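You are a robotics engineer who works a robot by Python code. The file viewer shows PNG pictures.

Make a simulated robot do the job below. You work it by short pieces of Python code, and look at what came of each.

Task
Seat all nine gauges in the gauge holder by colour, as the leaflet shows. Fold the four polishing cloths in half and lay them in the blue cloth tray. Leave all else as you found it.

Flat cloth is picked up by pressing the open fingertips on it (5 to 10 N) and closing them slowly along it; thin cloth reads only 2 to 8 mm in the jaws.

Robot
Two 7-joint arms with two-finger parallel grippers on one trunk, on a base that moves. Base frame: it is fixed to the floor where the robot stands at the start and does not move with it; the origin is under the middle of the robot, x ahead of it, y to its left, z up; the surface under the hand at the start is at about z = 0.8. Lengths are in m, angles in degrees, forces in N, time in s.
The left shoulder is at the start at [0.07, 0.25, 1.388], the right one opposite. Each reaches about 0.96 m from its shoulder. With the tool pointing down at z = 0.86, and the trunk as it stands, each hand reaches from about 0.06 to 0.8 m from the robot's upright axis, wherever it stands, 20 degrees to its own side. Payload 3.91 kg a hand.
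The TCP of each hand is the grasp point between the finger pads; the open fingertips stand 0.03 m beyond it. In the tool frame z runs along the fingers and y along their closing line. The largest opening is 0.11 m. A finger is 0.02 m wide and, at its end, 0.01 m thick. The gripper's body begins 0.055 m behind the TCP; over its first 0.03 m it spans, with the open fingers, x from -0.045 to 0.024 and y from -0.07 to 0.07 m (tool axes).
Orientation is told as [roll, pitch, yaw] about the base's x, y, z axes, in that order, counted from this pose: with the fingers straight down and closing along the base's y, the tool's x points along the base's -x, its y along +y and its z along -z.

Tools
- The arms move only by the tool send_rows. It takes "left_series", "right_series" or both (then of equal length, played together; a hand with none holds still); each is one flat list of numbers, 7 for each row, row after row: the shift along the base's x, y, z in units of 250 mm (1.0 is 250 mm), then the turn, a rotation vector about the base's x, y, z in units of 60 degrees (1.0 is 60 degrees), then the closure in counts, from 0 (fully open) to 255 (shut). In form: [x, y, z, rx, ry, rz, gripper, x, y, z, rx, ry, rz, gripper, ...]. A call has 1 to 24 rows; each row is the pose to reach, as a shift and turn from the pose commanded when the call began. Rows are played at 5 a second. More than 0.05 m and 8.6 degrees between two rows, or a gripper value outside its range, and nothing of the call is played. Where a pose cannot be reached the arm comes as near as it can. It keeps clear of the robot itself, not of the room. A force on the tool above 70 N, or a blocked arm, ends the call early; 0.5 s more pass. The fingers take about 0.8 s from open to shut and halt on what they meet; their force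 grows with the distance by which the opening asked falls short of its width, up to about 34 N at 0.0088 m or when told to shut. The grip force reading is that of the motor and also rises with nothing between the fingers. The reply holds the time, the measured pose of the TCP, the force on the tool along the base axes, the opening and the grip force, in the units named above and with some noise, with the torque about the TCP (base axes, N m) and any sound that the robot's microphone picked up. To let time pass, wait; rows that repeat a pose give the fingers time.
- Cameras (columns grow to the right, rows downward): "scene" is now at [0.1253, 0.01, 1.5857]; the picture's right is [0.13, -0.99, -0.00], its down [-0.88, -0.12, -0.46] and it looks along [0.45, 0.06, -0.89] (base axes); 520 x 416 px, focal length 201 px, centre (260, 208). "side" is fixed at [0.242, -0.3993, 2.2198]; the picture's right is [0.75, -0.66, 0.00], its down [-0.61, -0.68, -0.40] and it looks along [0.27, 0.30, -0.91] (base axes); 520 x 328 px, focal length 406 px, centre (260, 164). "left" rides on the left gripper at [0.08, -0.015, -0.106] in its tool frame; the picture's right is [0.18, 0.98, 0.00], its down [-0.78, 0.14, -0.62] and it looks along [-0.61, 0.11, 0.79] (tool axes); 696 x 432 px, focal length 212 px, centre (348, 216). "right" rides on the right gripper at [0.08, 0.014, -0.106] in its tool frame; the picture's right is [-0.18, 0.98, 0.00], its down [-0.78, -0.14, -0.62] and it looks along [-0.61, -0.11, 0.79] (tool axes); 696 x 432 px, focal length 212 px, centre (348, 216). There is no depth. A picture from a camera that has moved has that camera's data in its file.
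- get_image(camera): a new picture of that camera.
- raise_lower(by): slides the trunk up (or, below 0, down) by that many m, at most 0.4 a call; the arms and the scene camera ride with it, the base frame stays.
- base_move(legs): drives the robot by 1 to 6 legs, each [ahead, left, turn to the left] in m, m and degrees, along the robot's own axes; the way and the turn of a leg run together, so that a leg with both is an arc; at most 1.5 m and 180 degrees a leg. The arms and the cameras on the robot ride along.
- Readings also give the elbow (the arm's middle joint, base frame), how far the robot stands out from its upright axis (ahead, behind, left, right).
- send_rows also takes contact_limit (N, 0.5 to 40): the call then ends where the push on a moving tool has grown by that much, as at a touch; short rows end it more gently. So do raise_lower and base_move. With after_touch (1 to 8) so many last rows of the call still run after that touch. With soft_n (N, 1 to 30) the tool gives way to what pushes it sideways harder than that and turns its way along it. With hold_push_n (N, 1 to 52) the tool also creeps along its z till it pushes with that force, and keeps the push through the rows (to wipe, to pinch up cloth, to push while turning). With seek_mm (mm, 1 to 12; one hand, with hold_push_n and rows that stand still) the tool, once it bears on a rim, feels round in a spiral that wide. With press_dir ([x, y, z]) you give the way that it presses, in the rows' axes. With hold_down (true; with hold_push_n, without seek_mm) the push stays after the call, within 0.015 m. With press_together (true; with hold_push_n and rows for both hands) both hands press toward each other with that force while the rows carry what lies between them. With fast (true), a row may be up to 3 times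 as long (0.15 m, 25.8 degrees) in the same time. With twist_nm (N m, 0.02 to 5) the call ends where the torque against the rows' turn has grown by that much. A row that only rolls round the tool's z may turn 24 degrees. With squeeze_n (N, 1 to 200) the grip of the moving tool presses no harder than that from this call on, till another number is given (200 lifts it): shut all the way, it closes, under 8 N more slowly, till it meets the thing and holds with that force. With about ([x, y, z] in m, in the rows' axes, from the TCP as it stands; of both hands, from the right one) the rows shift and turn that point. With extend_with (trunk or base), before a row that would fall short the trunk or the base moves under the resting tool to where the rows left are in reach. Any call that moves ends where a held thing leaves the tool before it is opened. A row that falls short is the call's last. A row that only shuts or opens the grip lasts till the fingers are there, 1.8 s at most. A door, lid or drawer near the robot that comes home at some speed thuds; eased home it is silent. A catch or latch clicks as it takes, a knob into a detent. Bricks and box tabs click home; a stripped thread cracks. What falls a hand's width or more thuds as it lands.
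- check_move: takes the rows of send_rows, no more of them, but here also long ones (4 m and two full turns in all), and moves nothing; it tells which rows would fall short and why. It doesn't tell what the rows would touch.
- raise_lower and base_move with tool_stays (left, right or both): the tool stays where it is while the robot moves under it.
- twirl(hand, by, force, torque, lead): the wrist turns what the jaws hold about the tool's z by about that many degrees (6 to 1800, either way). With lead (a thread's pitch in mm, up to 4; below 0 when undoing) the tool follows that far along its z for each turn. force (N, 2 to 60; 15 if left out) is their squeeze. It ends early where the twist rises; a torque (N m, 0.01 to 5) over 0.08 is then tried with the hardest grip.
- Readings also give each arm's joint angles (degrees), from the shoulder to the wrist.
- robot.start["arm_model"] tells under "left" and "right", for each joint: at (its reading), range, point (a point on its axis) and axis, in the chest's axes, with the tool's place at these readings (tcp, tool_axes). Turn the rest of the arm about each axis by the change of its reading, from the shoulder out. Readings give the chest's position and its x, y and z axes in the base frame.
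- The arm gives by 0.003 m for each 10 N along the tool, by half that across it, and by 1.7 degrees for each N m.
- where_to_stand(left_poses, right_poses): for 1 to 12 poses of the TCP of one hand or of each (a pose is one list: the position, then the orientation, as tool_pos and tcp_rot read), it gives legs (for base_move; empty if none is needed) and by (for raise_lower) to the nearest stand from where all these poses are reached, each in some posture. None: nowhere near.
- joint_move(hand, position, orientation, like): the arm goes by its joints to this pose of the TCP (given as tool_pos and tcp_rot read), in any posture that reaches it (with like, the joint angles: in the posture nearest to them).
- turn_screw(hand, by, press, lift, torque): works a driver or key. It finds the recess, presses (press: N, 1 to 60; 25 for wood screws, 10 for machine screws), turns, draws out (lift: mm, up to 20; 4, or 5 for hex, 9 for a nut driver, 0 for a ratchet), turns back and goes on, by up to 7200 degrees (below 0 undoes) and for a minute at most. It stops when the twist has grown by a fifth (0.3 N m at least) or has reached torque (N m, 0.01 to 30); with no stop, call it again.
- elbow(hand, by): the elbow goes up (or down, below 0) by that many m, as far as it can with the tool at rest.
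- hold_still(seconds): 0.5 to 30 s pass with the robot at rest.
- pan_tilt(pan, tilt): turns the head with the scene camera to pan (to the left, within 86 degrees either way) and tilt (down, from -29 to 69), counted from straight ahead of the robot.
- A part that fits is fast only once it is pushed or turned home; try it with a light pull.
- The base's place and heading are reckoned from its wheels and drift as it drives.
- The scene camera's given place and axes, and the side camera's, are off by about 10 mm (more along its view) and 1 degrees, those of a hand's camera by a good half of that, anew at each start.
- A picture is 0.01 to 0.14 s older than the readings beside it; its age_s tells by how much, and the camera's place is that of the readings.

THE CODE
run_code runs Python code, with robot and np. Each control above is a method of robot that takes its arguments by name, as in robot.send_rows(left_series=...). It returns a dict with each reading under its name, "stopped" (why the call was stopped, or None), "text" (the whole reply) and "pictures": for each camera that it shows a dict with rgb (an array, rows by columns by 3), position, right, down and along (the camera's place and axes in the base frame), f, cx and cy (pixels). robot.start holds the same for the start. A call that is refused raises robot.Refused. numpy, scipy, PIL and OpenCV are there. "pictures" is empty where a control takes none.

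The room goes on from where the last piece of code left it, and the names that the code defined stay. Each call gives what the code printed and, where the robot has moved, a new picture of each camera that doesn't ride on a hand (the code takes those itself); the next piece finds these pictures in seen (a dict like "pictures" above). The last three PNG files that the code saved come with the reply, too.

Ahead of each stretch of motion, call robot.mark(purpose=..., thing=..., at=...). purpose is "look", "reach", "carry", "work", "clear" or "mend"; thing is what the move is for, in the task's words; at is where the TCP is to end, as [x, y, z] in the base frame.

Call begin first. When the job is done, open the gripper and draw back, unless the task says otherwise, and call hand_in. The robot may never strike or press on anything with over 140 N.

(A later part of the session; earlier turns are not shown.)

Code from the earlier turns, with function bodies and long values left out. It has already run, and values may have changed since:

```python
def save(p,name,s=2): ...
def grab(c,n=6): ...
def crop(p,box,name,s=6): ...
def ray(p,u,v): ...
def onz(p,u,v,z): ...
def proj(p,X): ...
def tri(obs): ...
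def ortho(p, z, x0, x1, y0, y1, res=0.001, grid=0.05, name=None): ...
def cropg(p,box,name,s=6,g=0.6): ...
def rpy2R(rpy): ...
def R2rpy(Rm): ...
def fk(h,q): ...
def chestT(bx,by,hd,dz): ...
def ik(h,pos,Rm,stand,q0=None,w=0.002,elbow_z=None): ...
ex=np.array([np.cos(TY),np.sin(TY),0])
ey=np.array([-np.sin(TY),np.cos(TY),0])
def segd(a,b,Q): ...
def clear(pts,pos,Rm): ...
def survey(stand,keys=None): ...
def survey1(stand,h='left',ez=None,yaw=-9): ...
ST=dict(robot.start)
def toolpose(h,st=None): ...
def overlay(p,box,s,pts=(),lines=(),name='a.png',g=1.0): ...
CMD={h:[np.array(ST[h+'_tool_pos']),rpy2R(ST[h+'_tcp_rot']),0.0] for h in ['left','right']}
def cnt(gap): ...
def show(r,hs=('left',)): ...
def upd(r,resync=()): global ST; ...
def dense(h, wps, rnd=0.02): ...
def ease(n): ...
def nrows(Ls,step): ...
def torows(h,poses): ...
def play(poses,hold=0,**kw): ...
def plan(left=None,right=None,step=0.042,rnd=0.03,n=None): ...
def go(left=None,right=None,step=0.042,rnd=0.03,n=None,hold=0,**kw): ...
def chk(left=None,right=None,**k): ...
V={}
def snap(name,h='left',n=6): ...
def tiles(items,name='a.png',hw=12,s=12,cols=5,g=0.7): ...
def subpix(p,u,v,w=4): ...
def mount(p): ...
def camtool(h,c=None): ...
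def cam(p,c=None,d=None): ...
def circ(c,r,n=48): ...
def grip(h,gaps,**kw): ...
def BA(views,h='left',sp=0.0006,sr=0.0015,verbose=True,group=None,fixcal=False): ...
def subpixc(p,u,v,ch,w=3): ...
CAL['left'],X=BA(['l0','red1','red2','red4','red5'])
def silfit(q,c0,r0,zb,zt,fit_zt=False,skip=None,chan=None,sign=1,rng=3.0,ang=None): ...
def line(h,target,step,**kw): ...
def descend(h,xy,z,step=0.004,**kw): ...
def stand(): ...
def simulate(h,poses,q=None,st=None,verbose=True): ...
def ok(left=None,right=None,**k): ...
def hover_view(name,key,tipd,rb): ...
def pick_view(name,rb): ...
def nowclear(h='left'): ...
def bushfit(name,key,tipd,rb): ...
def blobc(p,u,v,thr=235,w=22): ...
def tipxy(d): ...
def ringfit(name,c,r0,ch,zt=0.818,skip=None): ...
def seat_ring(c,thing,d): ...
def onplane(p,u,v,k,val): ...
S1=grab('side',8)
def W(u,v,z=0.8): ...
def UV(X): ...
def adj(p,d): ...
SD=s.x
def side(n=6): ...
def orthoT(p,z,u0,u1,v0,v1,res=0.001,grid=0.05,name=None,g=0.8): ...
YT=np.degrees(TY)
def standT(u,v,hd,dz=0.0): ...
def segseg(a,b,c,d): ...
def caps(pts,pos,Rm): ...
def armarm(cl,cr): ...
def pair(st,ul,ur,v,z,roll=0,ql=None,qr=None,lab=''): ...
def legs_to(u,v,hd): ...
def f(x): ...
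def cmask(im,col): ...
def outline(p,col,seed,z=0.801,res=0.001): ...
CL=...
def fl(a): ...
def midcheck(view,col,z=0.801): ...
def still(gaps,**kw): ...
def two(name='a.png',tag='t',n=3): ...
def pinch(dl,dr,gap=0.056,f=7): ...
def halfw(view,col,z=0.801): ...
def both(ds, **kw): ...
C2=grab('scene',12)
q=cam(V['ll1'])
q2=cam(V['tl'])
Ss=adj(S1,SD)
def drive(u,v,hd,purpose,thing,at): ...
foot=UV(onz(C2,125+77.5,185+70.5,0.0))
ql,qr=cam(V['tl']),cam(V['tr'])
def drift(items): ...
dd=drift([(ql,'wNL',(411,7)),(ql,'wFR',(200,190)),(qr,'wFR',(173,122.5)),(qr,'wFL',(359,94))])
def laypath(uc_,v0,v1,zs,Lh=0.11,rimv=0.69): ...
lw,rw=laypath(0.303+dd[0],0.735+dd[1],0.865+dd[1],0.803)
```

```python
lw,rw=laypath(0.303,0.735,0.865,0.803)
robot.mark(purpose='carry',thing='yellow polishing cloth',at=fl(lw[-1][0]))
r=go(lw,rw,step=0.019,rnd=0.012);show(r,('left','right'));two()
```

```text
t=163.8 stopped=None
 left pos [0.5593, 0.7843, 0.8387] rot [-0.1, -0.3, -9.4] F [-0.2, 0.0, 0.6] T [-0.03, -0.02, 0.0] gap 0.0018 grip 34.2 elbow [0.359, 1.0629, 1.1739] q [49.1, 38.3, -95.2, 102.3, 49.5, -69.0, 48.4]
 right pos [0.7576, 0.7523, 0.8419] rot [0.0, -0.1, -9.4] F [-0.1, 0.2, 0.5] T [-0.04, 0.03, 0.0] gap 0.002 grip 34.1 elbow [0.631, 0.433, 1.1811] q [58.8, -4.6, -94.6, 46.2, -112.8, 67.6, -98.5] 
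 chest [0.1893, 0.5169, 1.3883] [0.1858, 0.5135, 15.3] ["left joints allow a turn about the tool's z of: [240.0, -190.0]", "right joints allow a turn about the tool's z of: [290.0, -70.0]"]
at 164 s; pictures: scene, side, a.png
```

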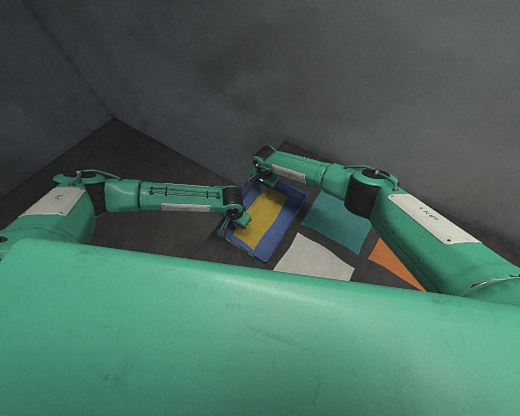

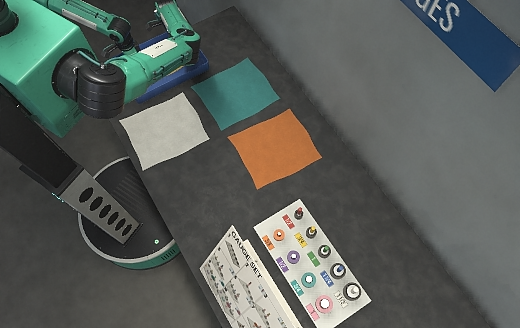

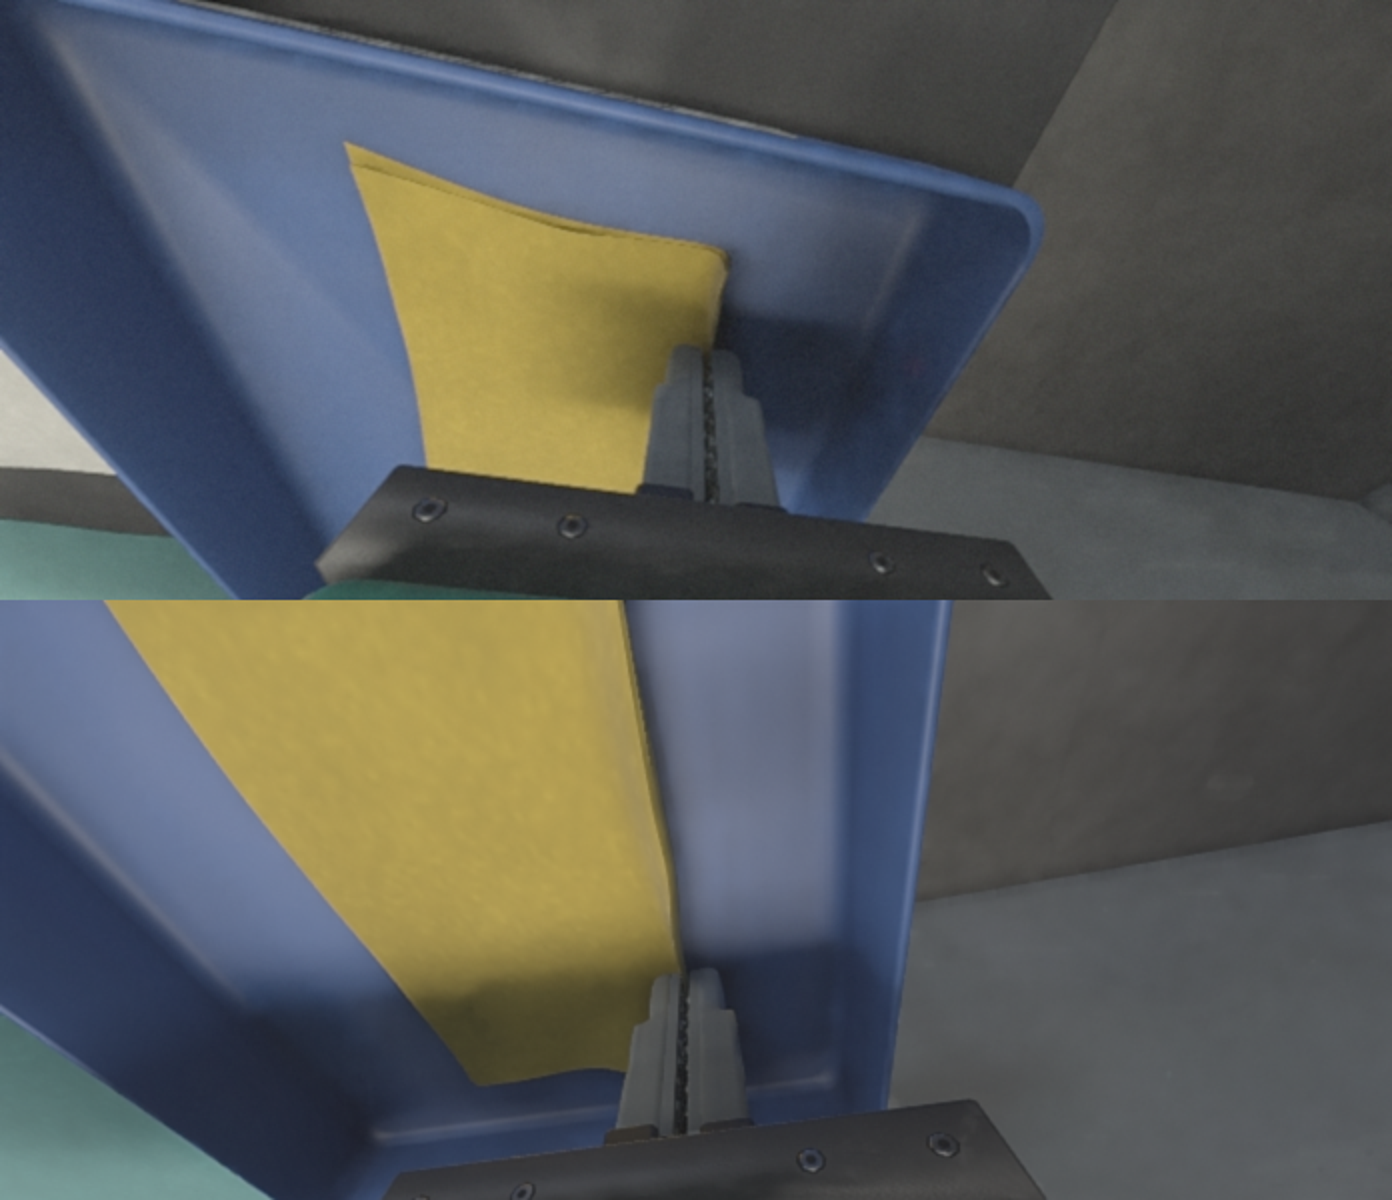

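```python
def release(thing):
    po={}
    for h in ('left','right'):
        p,Rm,g=CMD[h]
        po[h]=[(p+ey*dv+np.array([0,0,dz]),Rm,cnt(gp)) for dv,dz,gp in ((0.004,0,0.012),(0.010,0.0,0.022),(0.014,0.001,0.024),(0.017,0.006,0.024),(0.019,0.016,0.024),(0.018,0.034,0.026),(0.012,0.056,0.034),(0.002,0.074,0.044),(-0.008,0.085,0.05))]
    robot.mark(purpose='clear',thing=thing,at=fl(po['left'][-1][0]))
    return play(po)
r=release('yellow polishing cloth');show(r,('left','right'));two()
def ends(col,z):
    uc,vc,sl=CL[col];uc+=0.002
    return W(uc-0.1,vc-0.1*sl,z),W(uc+0.1,vc+0.1*sl,z),YT+np.degrees(np.arctan(sl))
for col in ('white','teal'):
    a,b,yw=ends(col,0.83);up=np.array([0,0,1.])
    print(col,ok([(a+up*0.08,[0,0,yw],None),(a,None,None),(a+up*0.1,None,None),(W(0.2,0.62,1.0),None,None)],[(b+up*0.08,[0,0,yw],None),(b,None,None),(b+up*0.1,None,None),(W(0.4,0.62,1.0),None,None)]))
    Q=pair(stand(),UV(a)[0],UV(b)[0],UV(a)[1],0.83,ql=ST['left_joint angles'],qr=ST['right_joint angles'],lab=col)
```

```text
t=166.1 stopped=None
 left pos [0.558, 0.7767, 0.9247] rot [-0.2, -0.2, -9.4] F [-0.3, -0.2, 0.0] T [0.02, -0.04, -0.01] gap 0.0498 grip 0.0 elbow [0.3651, 1.0812, 1.2071] q [54.5, 41.2, -92.5, 113.0, 54.4, -77.4, 51.5]
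 right pos [0.7562, 0.744, 0.9268] rot [0.0, 0.0, -9.3] F [0.0, 0.7, -0.2] T [-0.09, 0.02, -0.01] gap 0.0498 grip 0.0 elbow [0.6661, 0.3959, 1.22] q [65.1, 1.8, -93.2, 61.9, -110.9, 75.1, -91.6] 
 chest [0.1894, 0.5168, 1.3898] [0.1858, 0.5135, 15.3] ["left joints allow a turn about the tool's z of: [240.0, -190.0]", "right joints allow a turn about the tool's z of: [280.0, -80.0]"]
white True
white     | [  30    6 -105  103   28  -89   82] e0.000 el[0.01 0.89 1.04] leaf 0.51 | [  49   41 -104  110 -137   67  -73] e0.000 el[0.36 0.21 1.18] leaf 0.26 | arms 0.045
CHECK: left hand would fall short: row 13 (row 13: the arm would meet the robot's body; short by 0.026 m and 0.0 degrees; another posture of the arm reaches the last pose; with extend_with the robot looks for a place from which the rows are in reach)
teal False
teal      | [ 47 -20 -90  44  50 -73  46] e0.001 el[0.15 0.76 1.14] leaf 0.54 | [  58   33  -91   57 -104   61 -127] e0.000 el[0.4  0.28 1.21] leaf 0.34 | arms 0.045
at 166 s; pictures: scene, side, a.png
```

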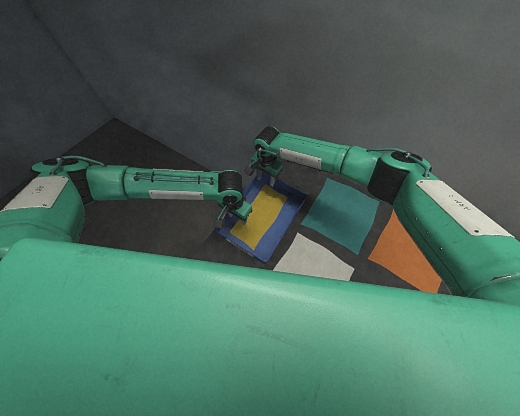

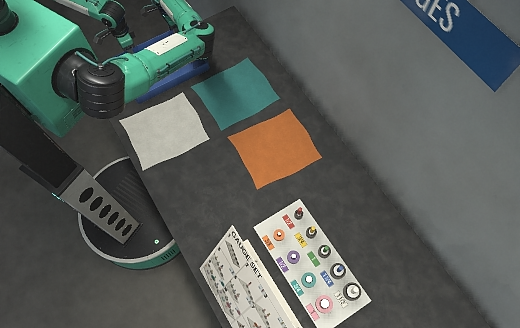

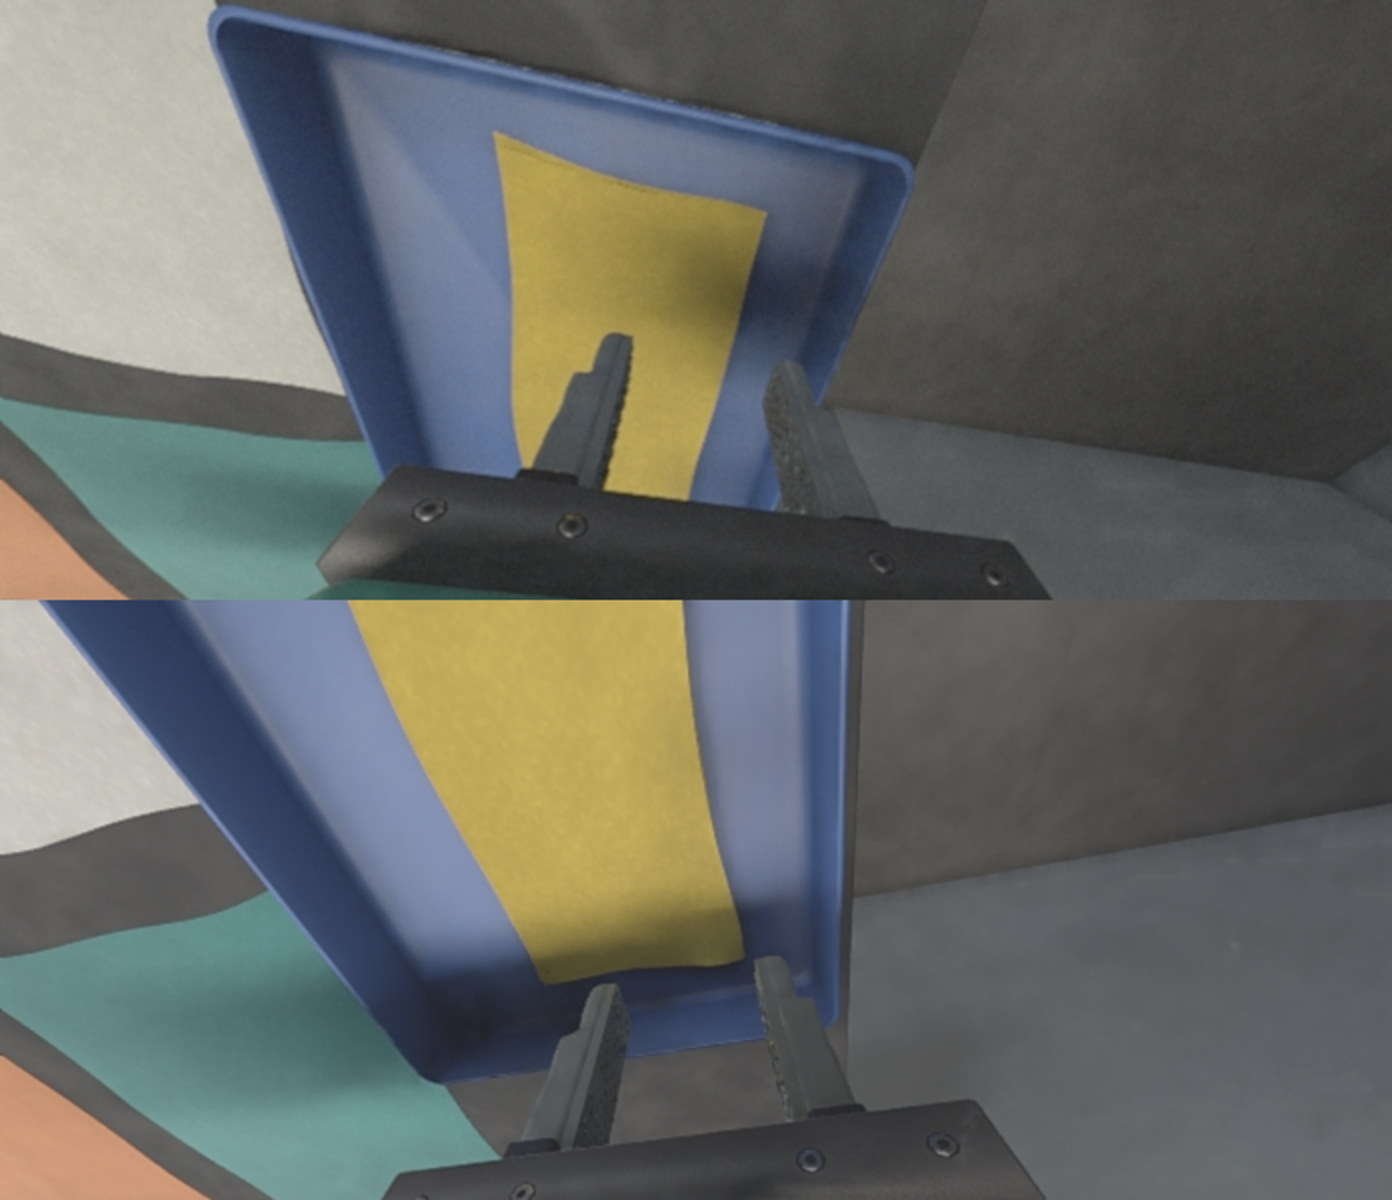

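```python
ql=cam(V['tl']);qr=cam(V['tr'])
print('yellow corners',np.round([UV(onz(ql,247,65,0.805)),UV(onz(ql,384,106,0.807)),UV(onz(qr,271,192,0.805)),UV(onz(qr,372,180,0.807))],3).tolist())
a,b,yw=ends('white',0.85);up=np.array([0,0,1.])
lw=[(a+up*0.07+ey*0.10+ex*0.02,[0,0,yw],0.056),(a,None,0.056)];rw=[(b+up*0.07+ey*0.10+ex*0.02,[0,0,yw],0.056),(b,None,0.056)]
if ok(lw,rw):
    robot.mark(purpose='reach',thing='white polishing cloth',at=fl(a-up*0.02))
    r=go(lw,rw);show(r,('left','right'));two(tag='w',n=5)
    dl=midcheck('wl','white');dr=midcheck('wr','white')
```

```text
yellow corners [[0.152, 0.757, 0.805], [0.162, 0.882, 0.807], [0.436, 0.755, 0.805], [0.442, 0.881, 0.807]]
t=169.9 stopped=None
 left pos [0.379, 0.4745, 0.8497] rot [-0.1, 0.1, -13.3] F [-0.2, 0.0, 0.4] T [0.0, -0.03, 0.01] gap 0.0559 grip 0.1 elbow [0.3971, 0.8449, 1.0571] q [34.7, 4.4, -107.2, 105.6, 31.6, -89.9, 81.4]
 right pos [0.5747, 0.4277, 0.8496] rot [-0.1, 0.0, -13.4] F [0.3, 0.4, 0.3] T [-0.05, 0.05, 0.01] gap 0.0559 grip 0.0 elbow [0.6101, 0.095, 1.1979] q [51.1, 44.7, -105.0, 114.3, -136.4, 67.2, -67.6] 
 chest [0.1883, 0.5137, 1.3892] [0.1858, 0.5135, 15.3] ["left joints allow a turn about the tool's z of: [180.0, -150.0]", "right joints allow a turn about the tool's z of: [290.0, -130.0]"]
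wl tcp [0.0747 0.5295 0.8497] mid offset,width [[0.0032, 0.2445], [0.0015, 0.243], [-0.0005, 0.244]]
wr tcp [0.2754 0.515  0.8496] mid offset,width [[0.0022, 0.2495], [0.0025, 0.251], [0.0028, 0.2535]]
at 170 s; pictures: scene, side, a.png
```

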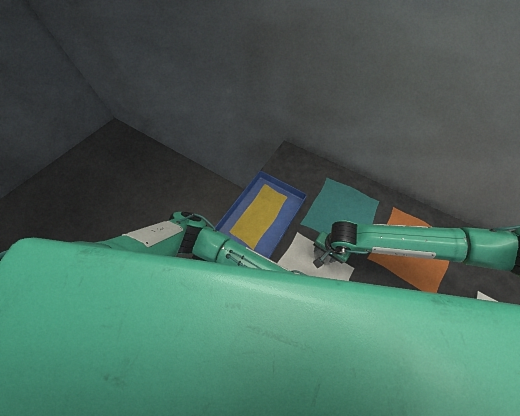

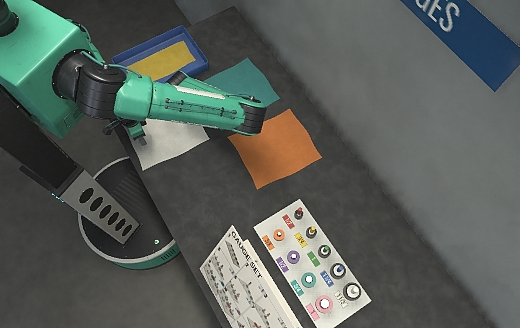

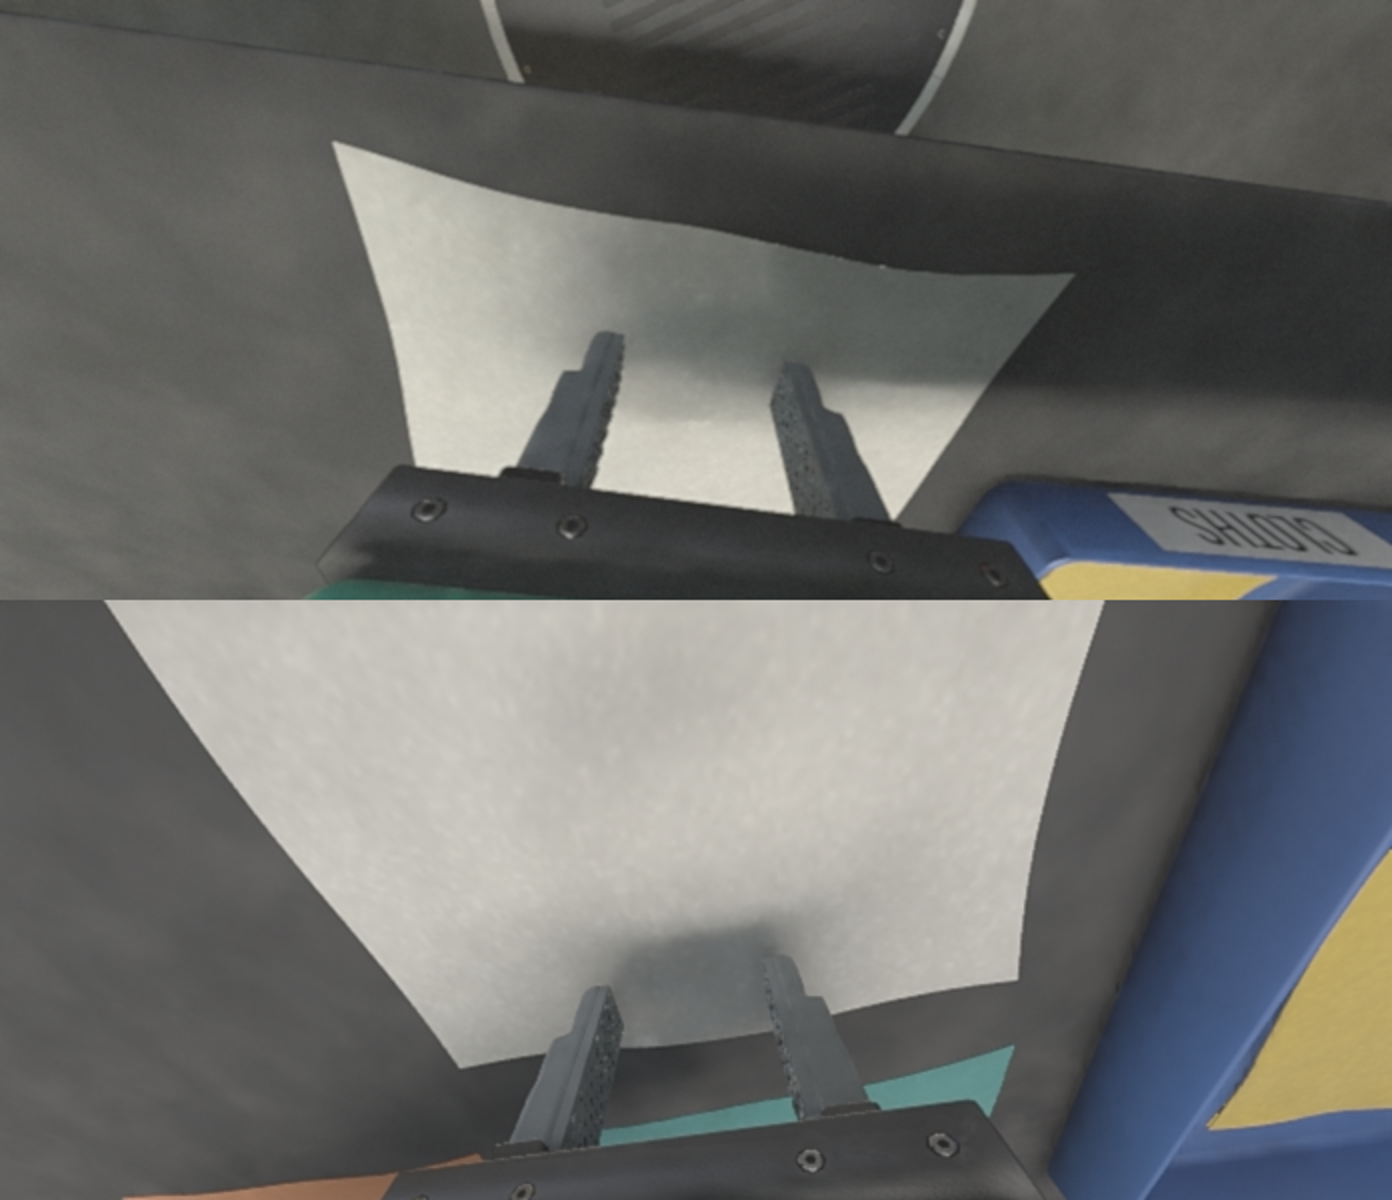

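```python
robot.mark(purpose='work',thing='white polishing cloth',at=fl(a-up*0.02))
r=pinch(0.001,0.002);two('b.png',tag='w2');halfw('w2l','white');halfw('w2r','white')
def liftpath(u,v,z=1.0):
    sep=np.linalg.norm((CMD['right'][0]-CMD['left'][0])[:2])
    return [[(CMD[h][0]+np.array([0,0,0.10]),None,None),(W(u+s_*sep/2,v,z+dz),[0,0,YT],None)] for h,s_,dz in (('left',-1,0),('right',1,0.003))]
if min(r['left_finger_gap'],r['right_finger_gap'])>0.001 and max(r['left_finger_gap'],r['right_finger_gap'])<0.01:
    lw,rw=liftpath(0.265,0.61)
    if ok(lw,rw):
        robot.mark(purpose='work',thing='white polishing cloth',at=fl(lw[-1][0]))
        r=go(lw,rw,step=0.022);show(r,('left','right'));two()
```

```text
t=171.5 stopped=None
 left pos [0.3787, 0.4749, 0.83] rot [0.1, 0.2, -13.3] F [-1.5, 0.0, 5.7] T [0.17, 0.0, 0.04] gap 0.0557 grip 0.0 elbow [0.39, 0.8441, 1.053] q [33.6, 4.5, -107.7, 102.9, 30.6, -87.8, 80.4]
 right pos [0.5746, 0.4301, 0.8339] rot [0.2, 0.0, -13.4] F [0.3, -2.1, 6.6] T [0.11, -0.06, -0.02] gap 0.0554 grip 0.1 elbow [0.6079, 0.0999, 1.19] q [49.8, 43.6, -105.2, 111.9, -137.4, 65.7, -67.8] 
 chest [0.1872, 0.5134, 1.3893] [0.1858, 0.5135, 15.3] ["left joints allow a turn about the tool's z of: [170.0, -150.0]", "right joints allow a turn about the tool's z of: [280.0, -130.0]"]
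t=176.9 stopped=None
 left pos [0.3793, 0.4751, 0.83] rot [-0.1, 0.0, -13.8] F [-0.4, -1.4, 4.9] T [-0.01, -0.02, 0.01] gap 0.002 grip 34.0 elbow [0.3899, 0.845, 1.0531] q [33.6, 4.7, -107.6, 102.9, 30.4, -87.5, 79.7]
 right pos [0.5745, 0.4312, 0.834] rot [0.1, -0.2, -13.7] F [-0.7, 0.8, 8.0] T [0.02, 0.02, 0.0] gap 0.002 grip 33.9 elbow [0.6081, 0.1011, 1.189] q [49.7, 43.5, -105.0, 111.9, -137.5, 65.9, -67.5] 
 chest [0.1872, 0.5136, 1.3894] [0.1858, 0.5135, 15.3] ["left joints allow a turn about the tool's z of: [170.0, -150.0]", "right joints allow a turn about the tool's z of: [280.0, -130.0]"]
w2l left half 0.1060 right half 0.1050
w2r left half 0.1055 right half 0.1080
t=180.4 stopped=None
 left pos [0.4816, 0.5399, 0.9973] rot [0.2, -0.1, -9.1] F [0.4, -0.2, 0.3] T [0.01, -0.05, -0.02] gap 0.002 grip 34.0 elbow [0.4619, 0.905, 1.133] q [49.7, 10.4, -91.9, 119.2, 50.2, -100.9, 80.9]
 right pos [0.6791, 0.5057, 1.0004] rot [0.0, 0.4, -9.1] F [-0.4, 0.1, -0.2] T [0.0, 0.05, -0.01] gap 0.002 grip 33.7 elbow [0.6682, 0.1421, 1.2639] q [67.2, 39.3, -94.1, 112.7, -113.5, 80.1, -79.3] 
 chest [0.1891, 0.5144, 1.3896] [0.1858, 0.5135, 15.3] ["left joints allow a turn about the tool's z of: [280.0, -100.0]", "right joints allow a turn about the tool's z of: [280.0, -100.0]"]
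at 180 s; pictures: scene, side, b.png, a.png
```

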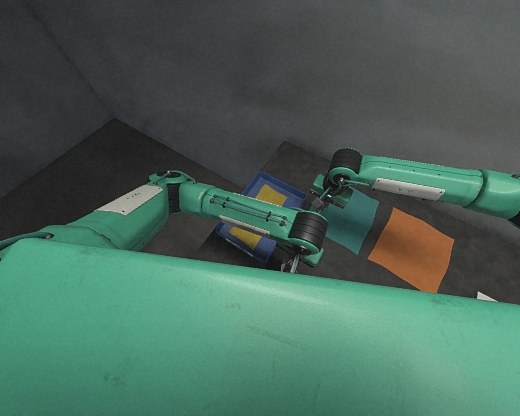

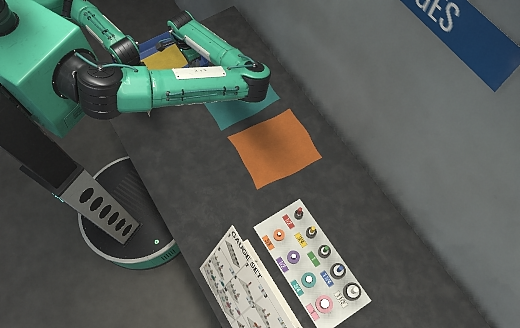

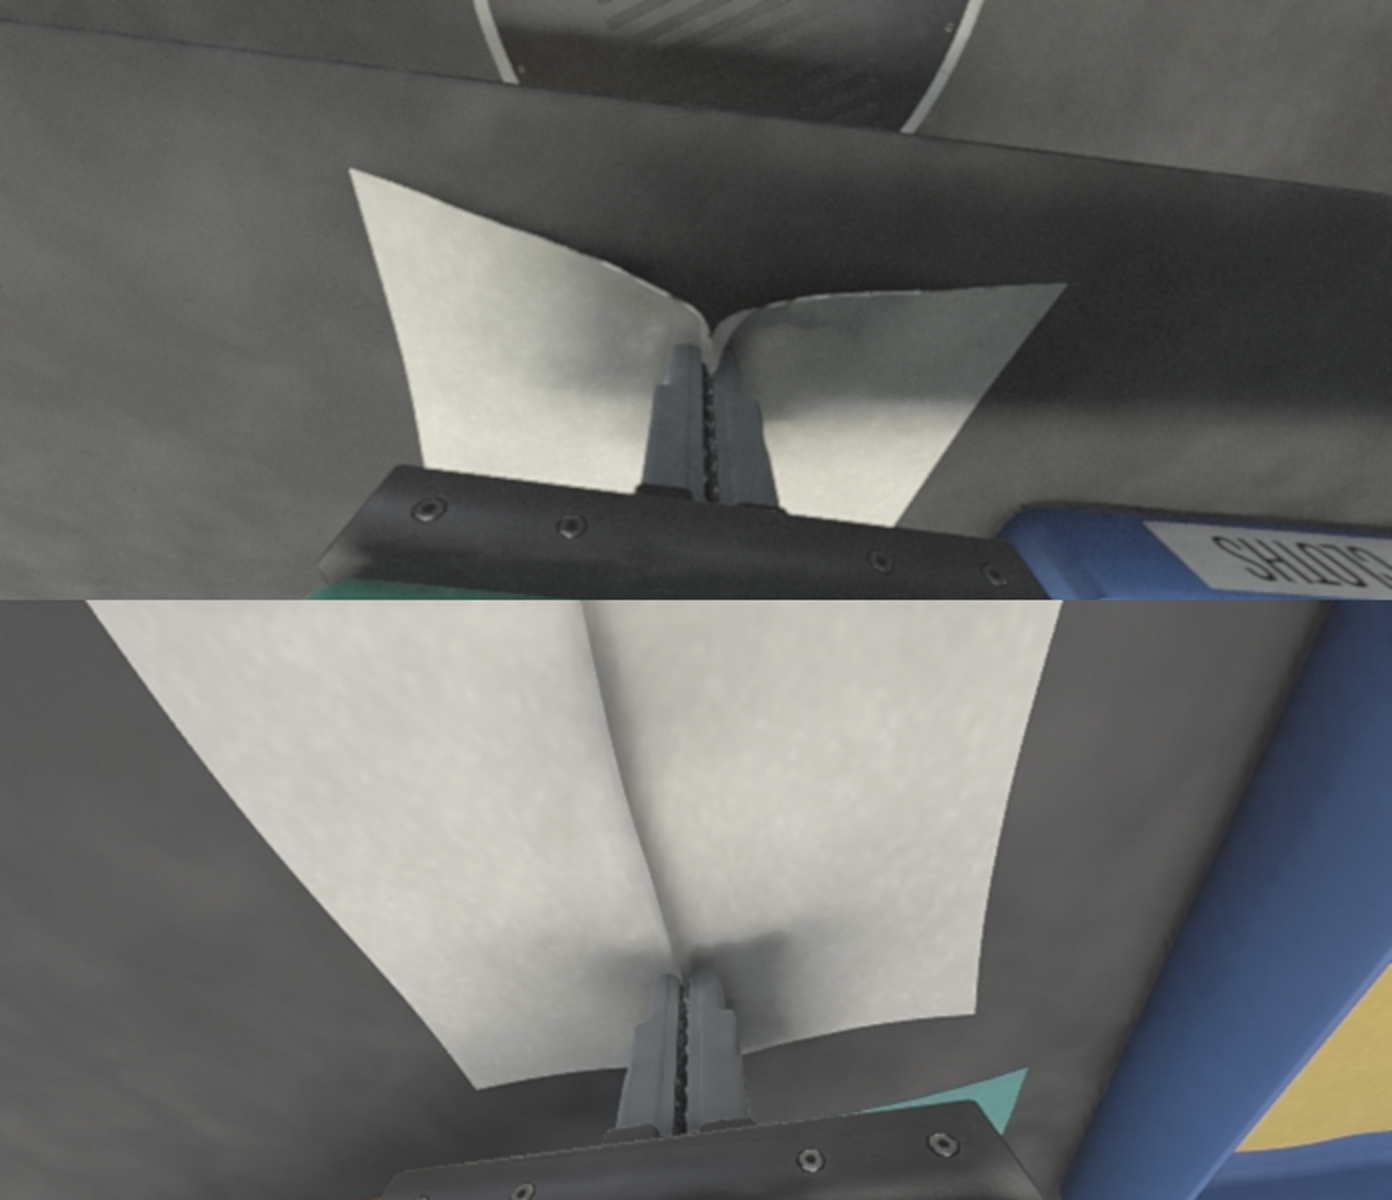

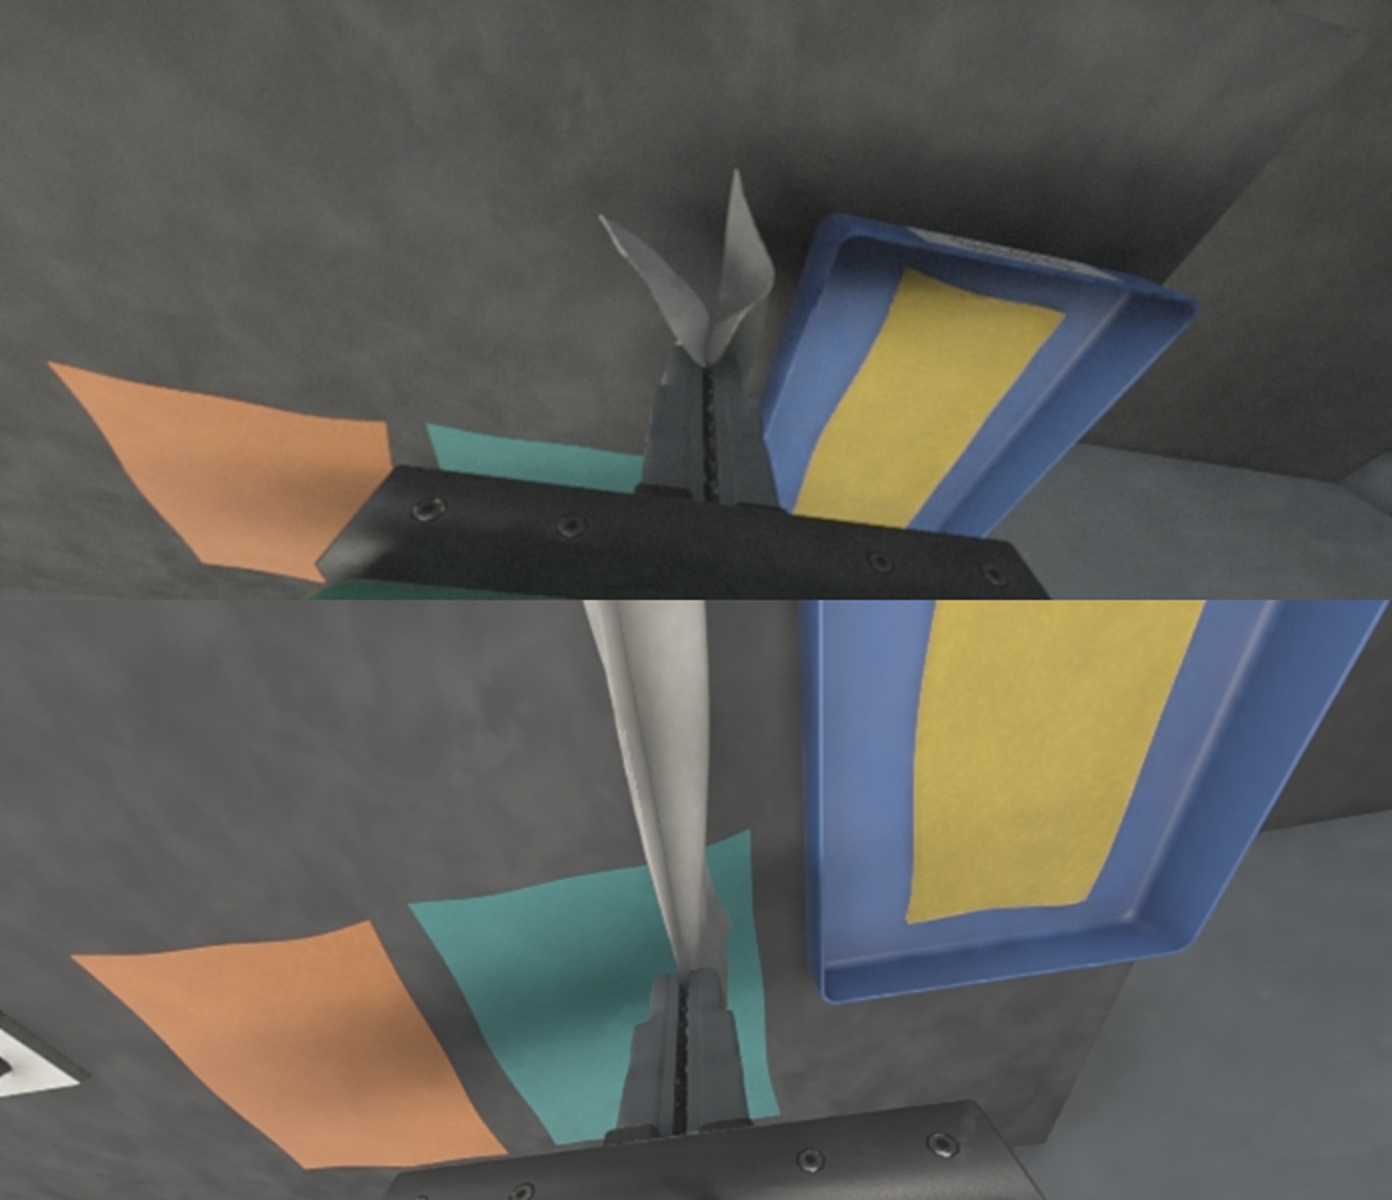

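```python
p=snap('w3l','left',10);cropg(p,(270,60,430,220),'a.png',7,0.6)
cropg(V['w2l'],(270,110,430,220),'b.png',7,0.6)
cropg(grab('scene',8),(255,205,345,290),'c.png',10,0.7)
q=cam(p)
for z in (0.86,0.87,0.88): print(z,np.round(UV(onz(q,300,107,z))-UV(q['tp']),3),np.round(UV(onz(q,368,85,z))-UV(q['tp']),3))
```

```text
0.86 [-0.021 -0.056 -0.137] [-0.053  0.009 -0.137]
0.87 [-0.023 -0.054 -0.127] [-0.054  0.008 -0.127]
0.88 [-0.026 -0.053 -0.117] [-0.055  0.007 -0.117]
at 181 s; pictures: a.png, b.png, c.png
```

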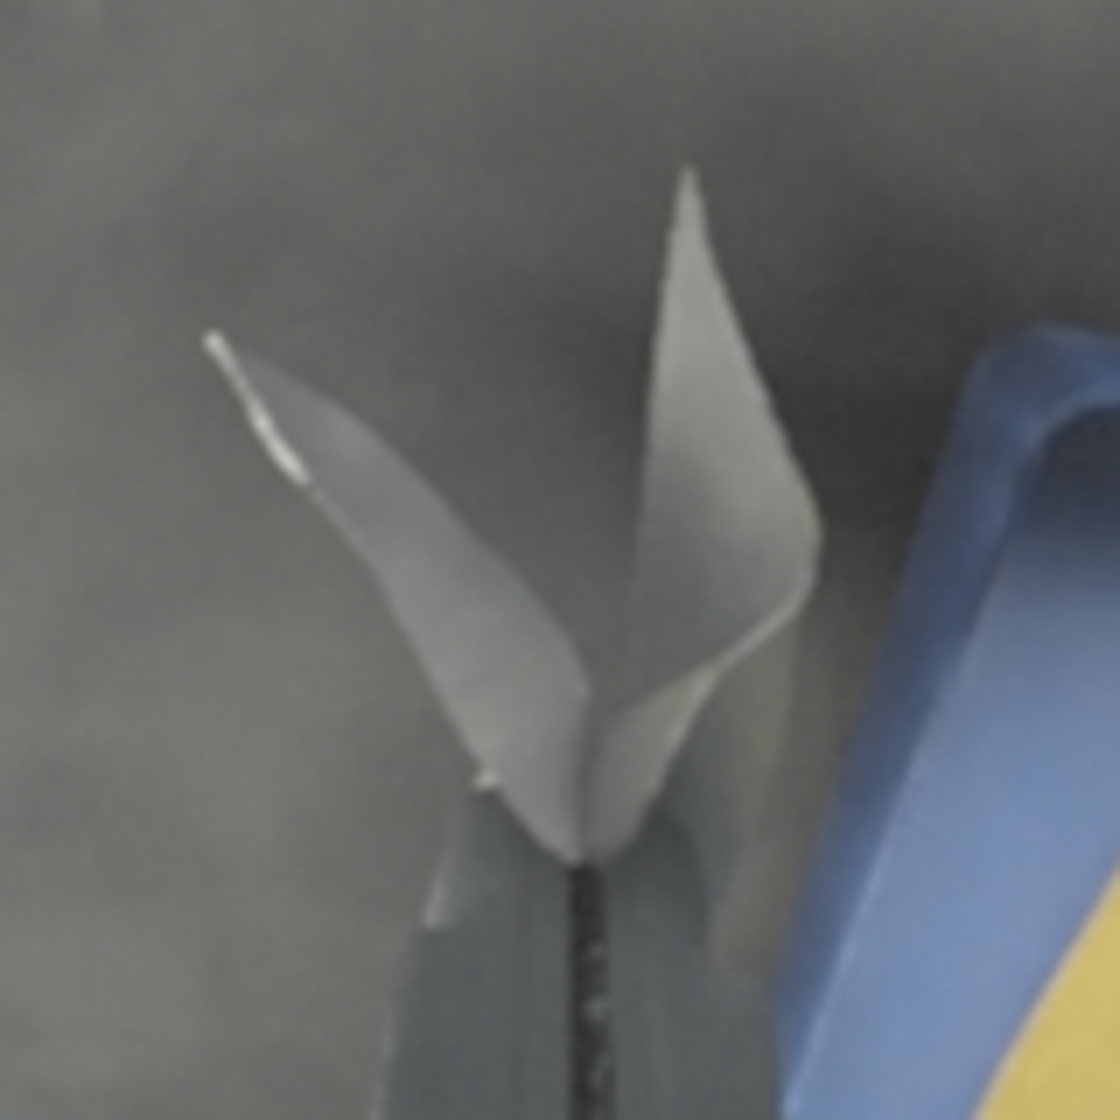

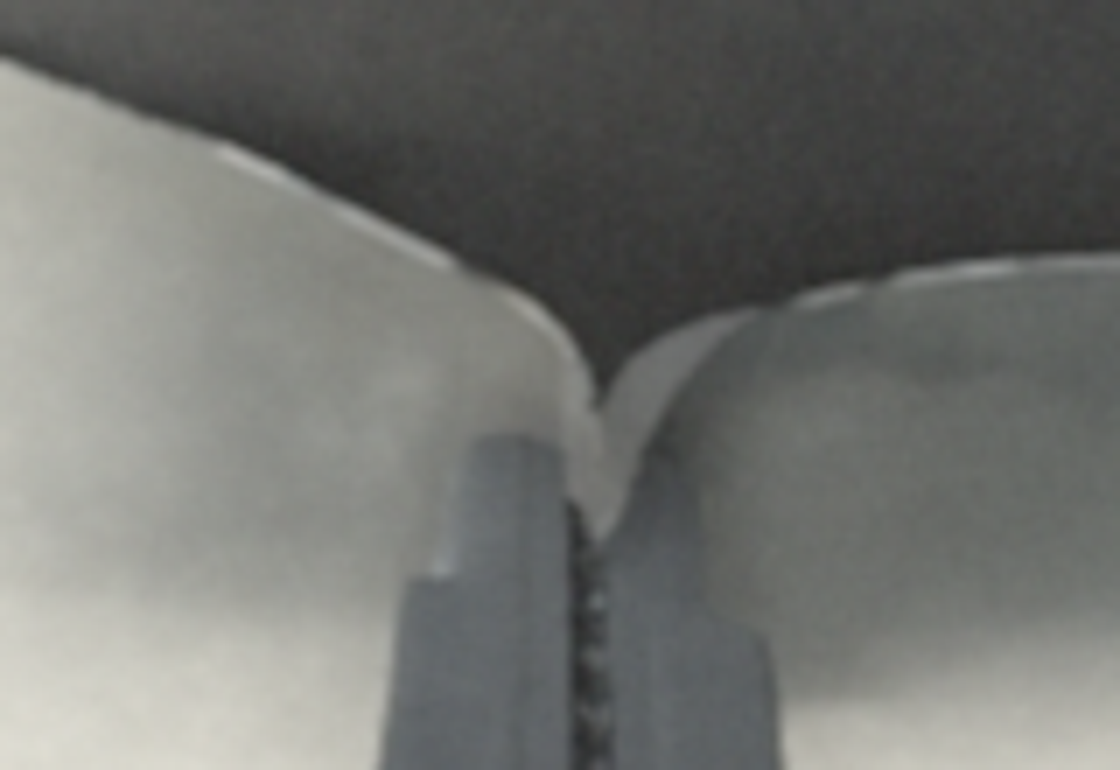

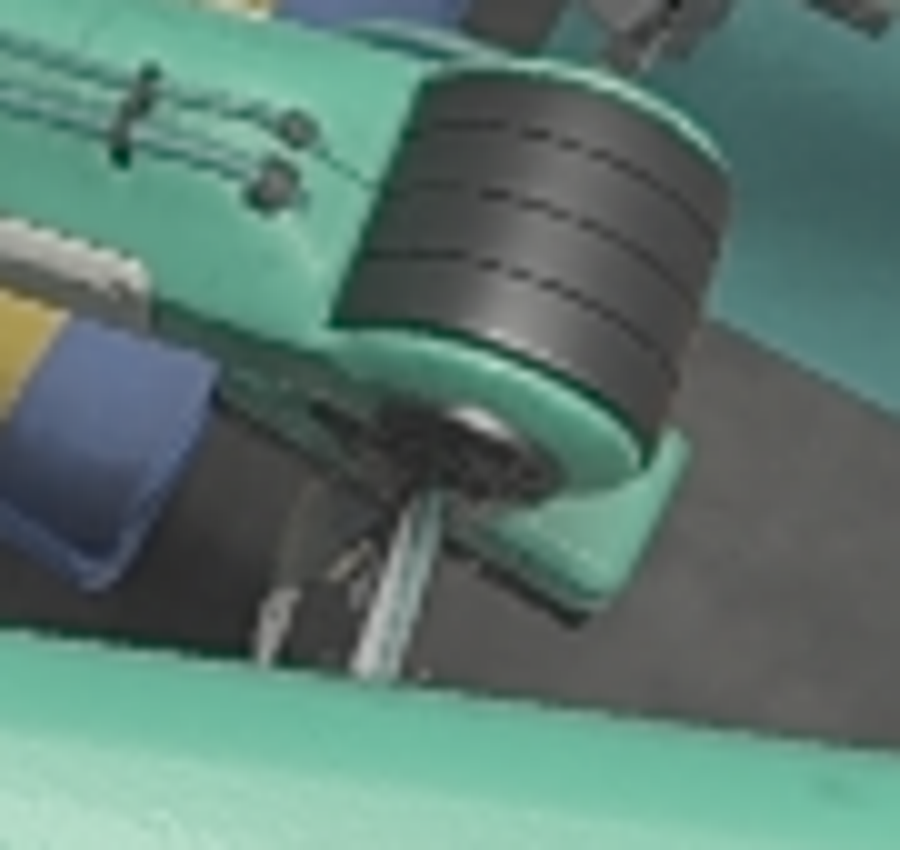

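```python
def laypath(uc_,v0,v1,zs,zend,Lh=0.11,rimv=0.69):
    zt=zs+Lh+0.03
    pts=[(rimv-0.02,0.993),(rimv+0.012,0.98),(v0,zt),(v0+0.038,zt-0.02),(v1,zend)]
    sep=np.linalg.norm((CMD['right'][0]-CMD['left'][0])[:2])
    return [[(W(uc_+s_*sep/2,v,z+dz),[0,0,YT],None) for v,z in pts] for s_,dz in ((-1,0),(1,0.003))]
lw,rw=laypath(0.306,0.724,0.858,0.803,0.844)
if ok(lw,rw):
    robot.mark(purpose='carry',thing='white polishing cloth',at=fl(lw[-1][0]))
    r=go(lw,rw,step=0.019,rnd=0.012);show(r,('left','right'));two()
```

```text
t=186.0 stopped=None
 left pos [0.5615, 0.7779, 0.8417] rot [0.2, -0.3, -9.1] F [0.5, -0.1, 0.2] T [-0.01, 0.01, -0.02] gap 0.002 grip 34.2 elbow [0.3561, 1.0579, 1.1651] q [47.2, 37.6, -92.5, 102.3, 48.4, -71.2, 48.2]
 right pos [0.7594, 0.7444, 0.8443] rot [0.0, 0.0, -9.2] F [-0.7, 0.3, 0.3] T [-0.04, 0.0, -0.03] gap 0.002 grip 34.1 elbow [0.6358, 0.4239, 1.1839] q [59.1, -3.2, -95.0, 48.0, -112.4, 67.6, -98.3] 
 chest [0.1891, 0.517, 1.3894] [0.1858, 0.5135, 15.3] ["left joints allow a turn about the tool's z of: [240.0, -190.0]", "right joints allow a turn about the tool's z of: [290.0, -70.0]"]
at 186 s; pictures: scene, side, a.png
```

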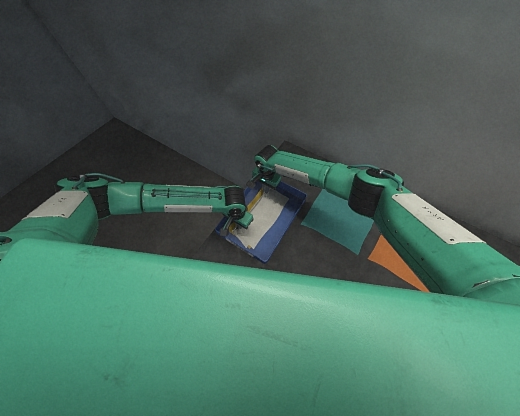

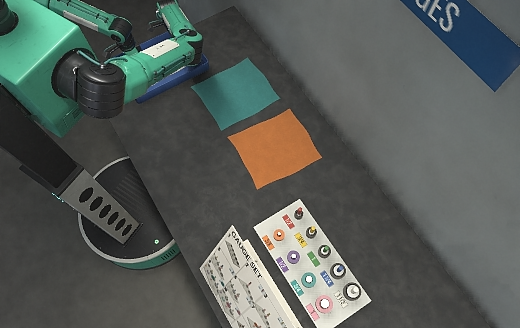

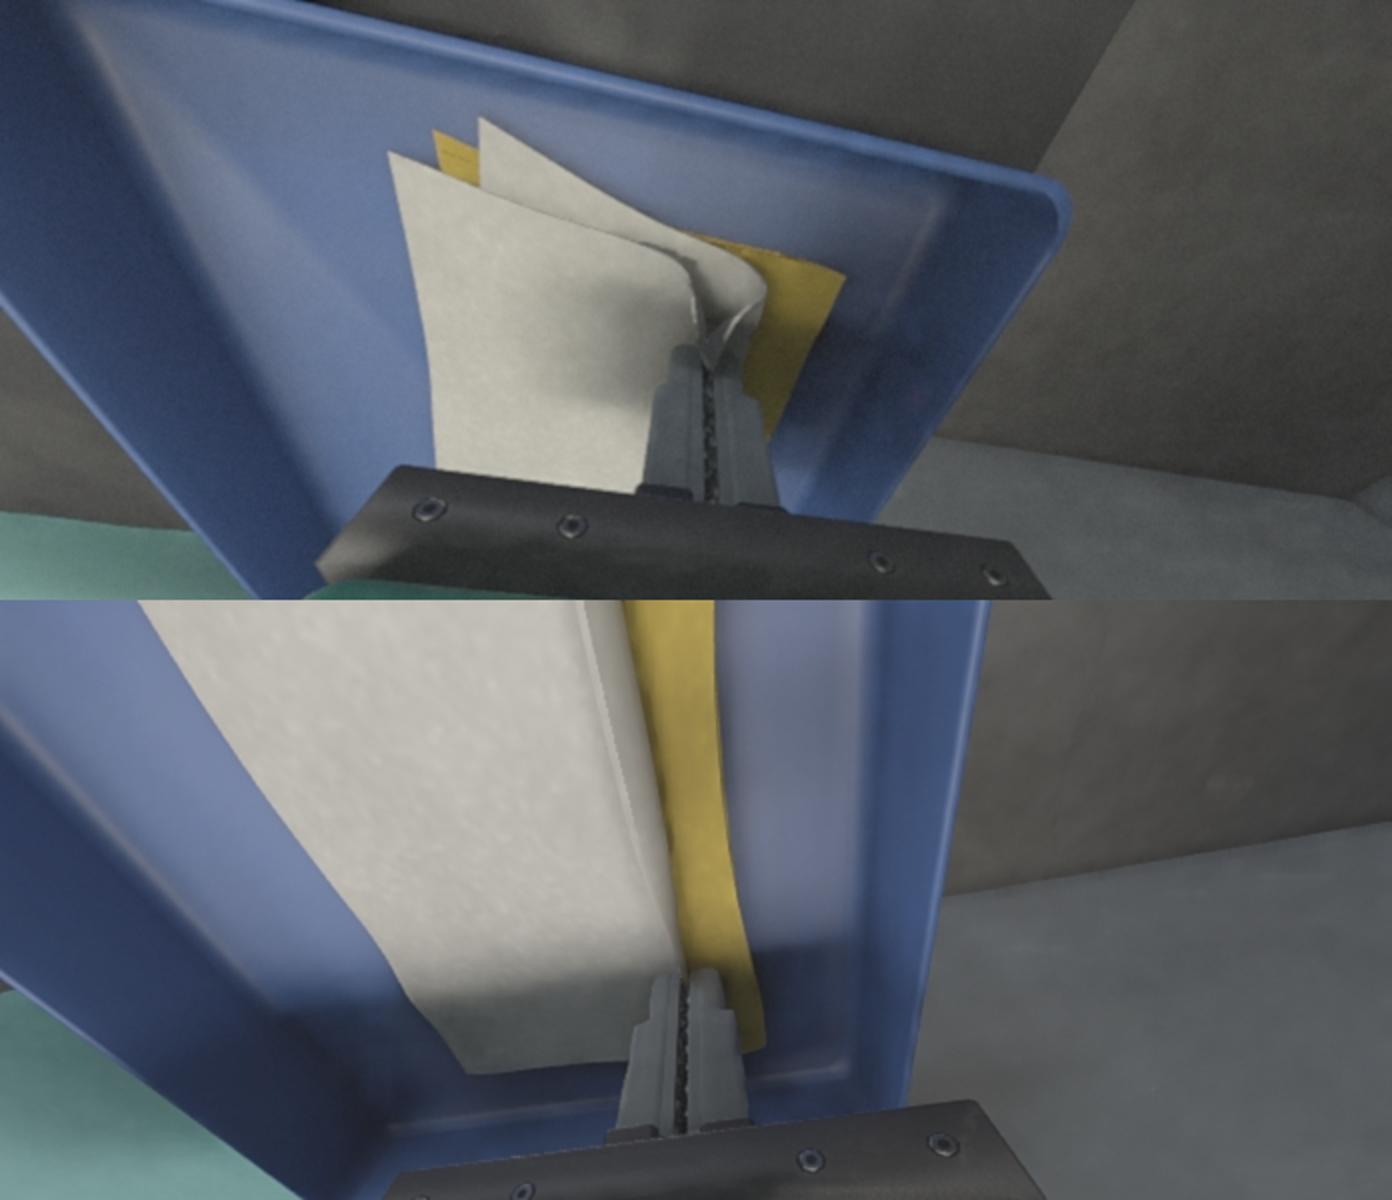

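```python
ql=cam(V['tl']);qr=cam(V['tr'])
print('yellow corners',np.round([UV(onz(ql,216,64.5,0.805)),UV(onz(ql,423,138,0.807)),UV(onz(qr,383,223,0.807))],3).tolist())
print('white corners',np.round([UV(onz(ql,193.5,75,0.806)),UV(onz(ql,239.5,58,0.808)),UV(onz(qr,234,237,0.807))],3).tolist())
r=release('white polishing cloth');show(r,('left','right'));two(n=6)
cropg(grab('scene',8),(205,160,320,275),'c.png',8,0.8)
```

```text
yellow corners [[0.149, 0.774, 0.805], [0.165, 0.899, 0.807], [0.444, 0.884, 0.807]]
white corners [[0.156, 0.761, 0.806], [0.143, 0.788, 0.808], [0.435, 0.747, 0.807]]
t=188.3 stopped=None
 left pos [0.5604, 0.7693, 0.9276] rot [0.0, -0.2, -9.1] F [-0.1, 0.2, 0.0] T [-0.03, -0.01, 0.0] gap 0.0498 grip 0.1 elbow [0.3642, 1.0751, 1.196] q [52.6, 40.2, -89.7, 113.1, 53.6, -79.8, 51.5]
 right pos [0.7578, 0.7358, 0.9302] rot [-0.3, -0.1, -9.1] F [0.0, 0.1, -0.2] T [0.0, 0.0, 0.0] gap 0.0498 grip 0.1 elbow [0.6701, 0.3883, 1.2229] q [65.7, 3.1, -93.5, 63.7, -110.4, 75.5, -91.3] 
 chest [0.1893, 0.5164, 1.3885] [0.1858, 0.5135, 15.3] ["left joints allow a turn about the tool's z of: [250.0, -190.0]", "right joints allow a turn about the tool's z of: [280.0, -80.0]"]
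at 188 s; pictures: scene, side, a.png, c.png
```

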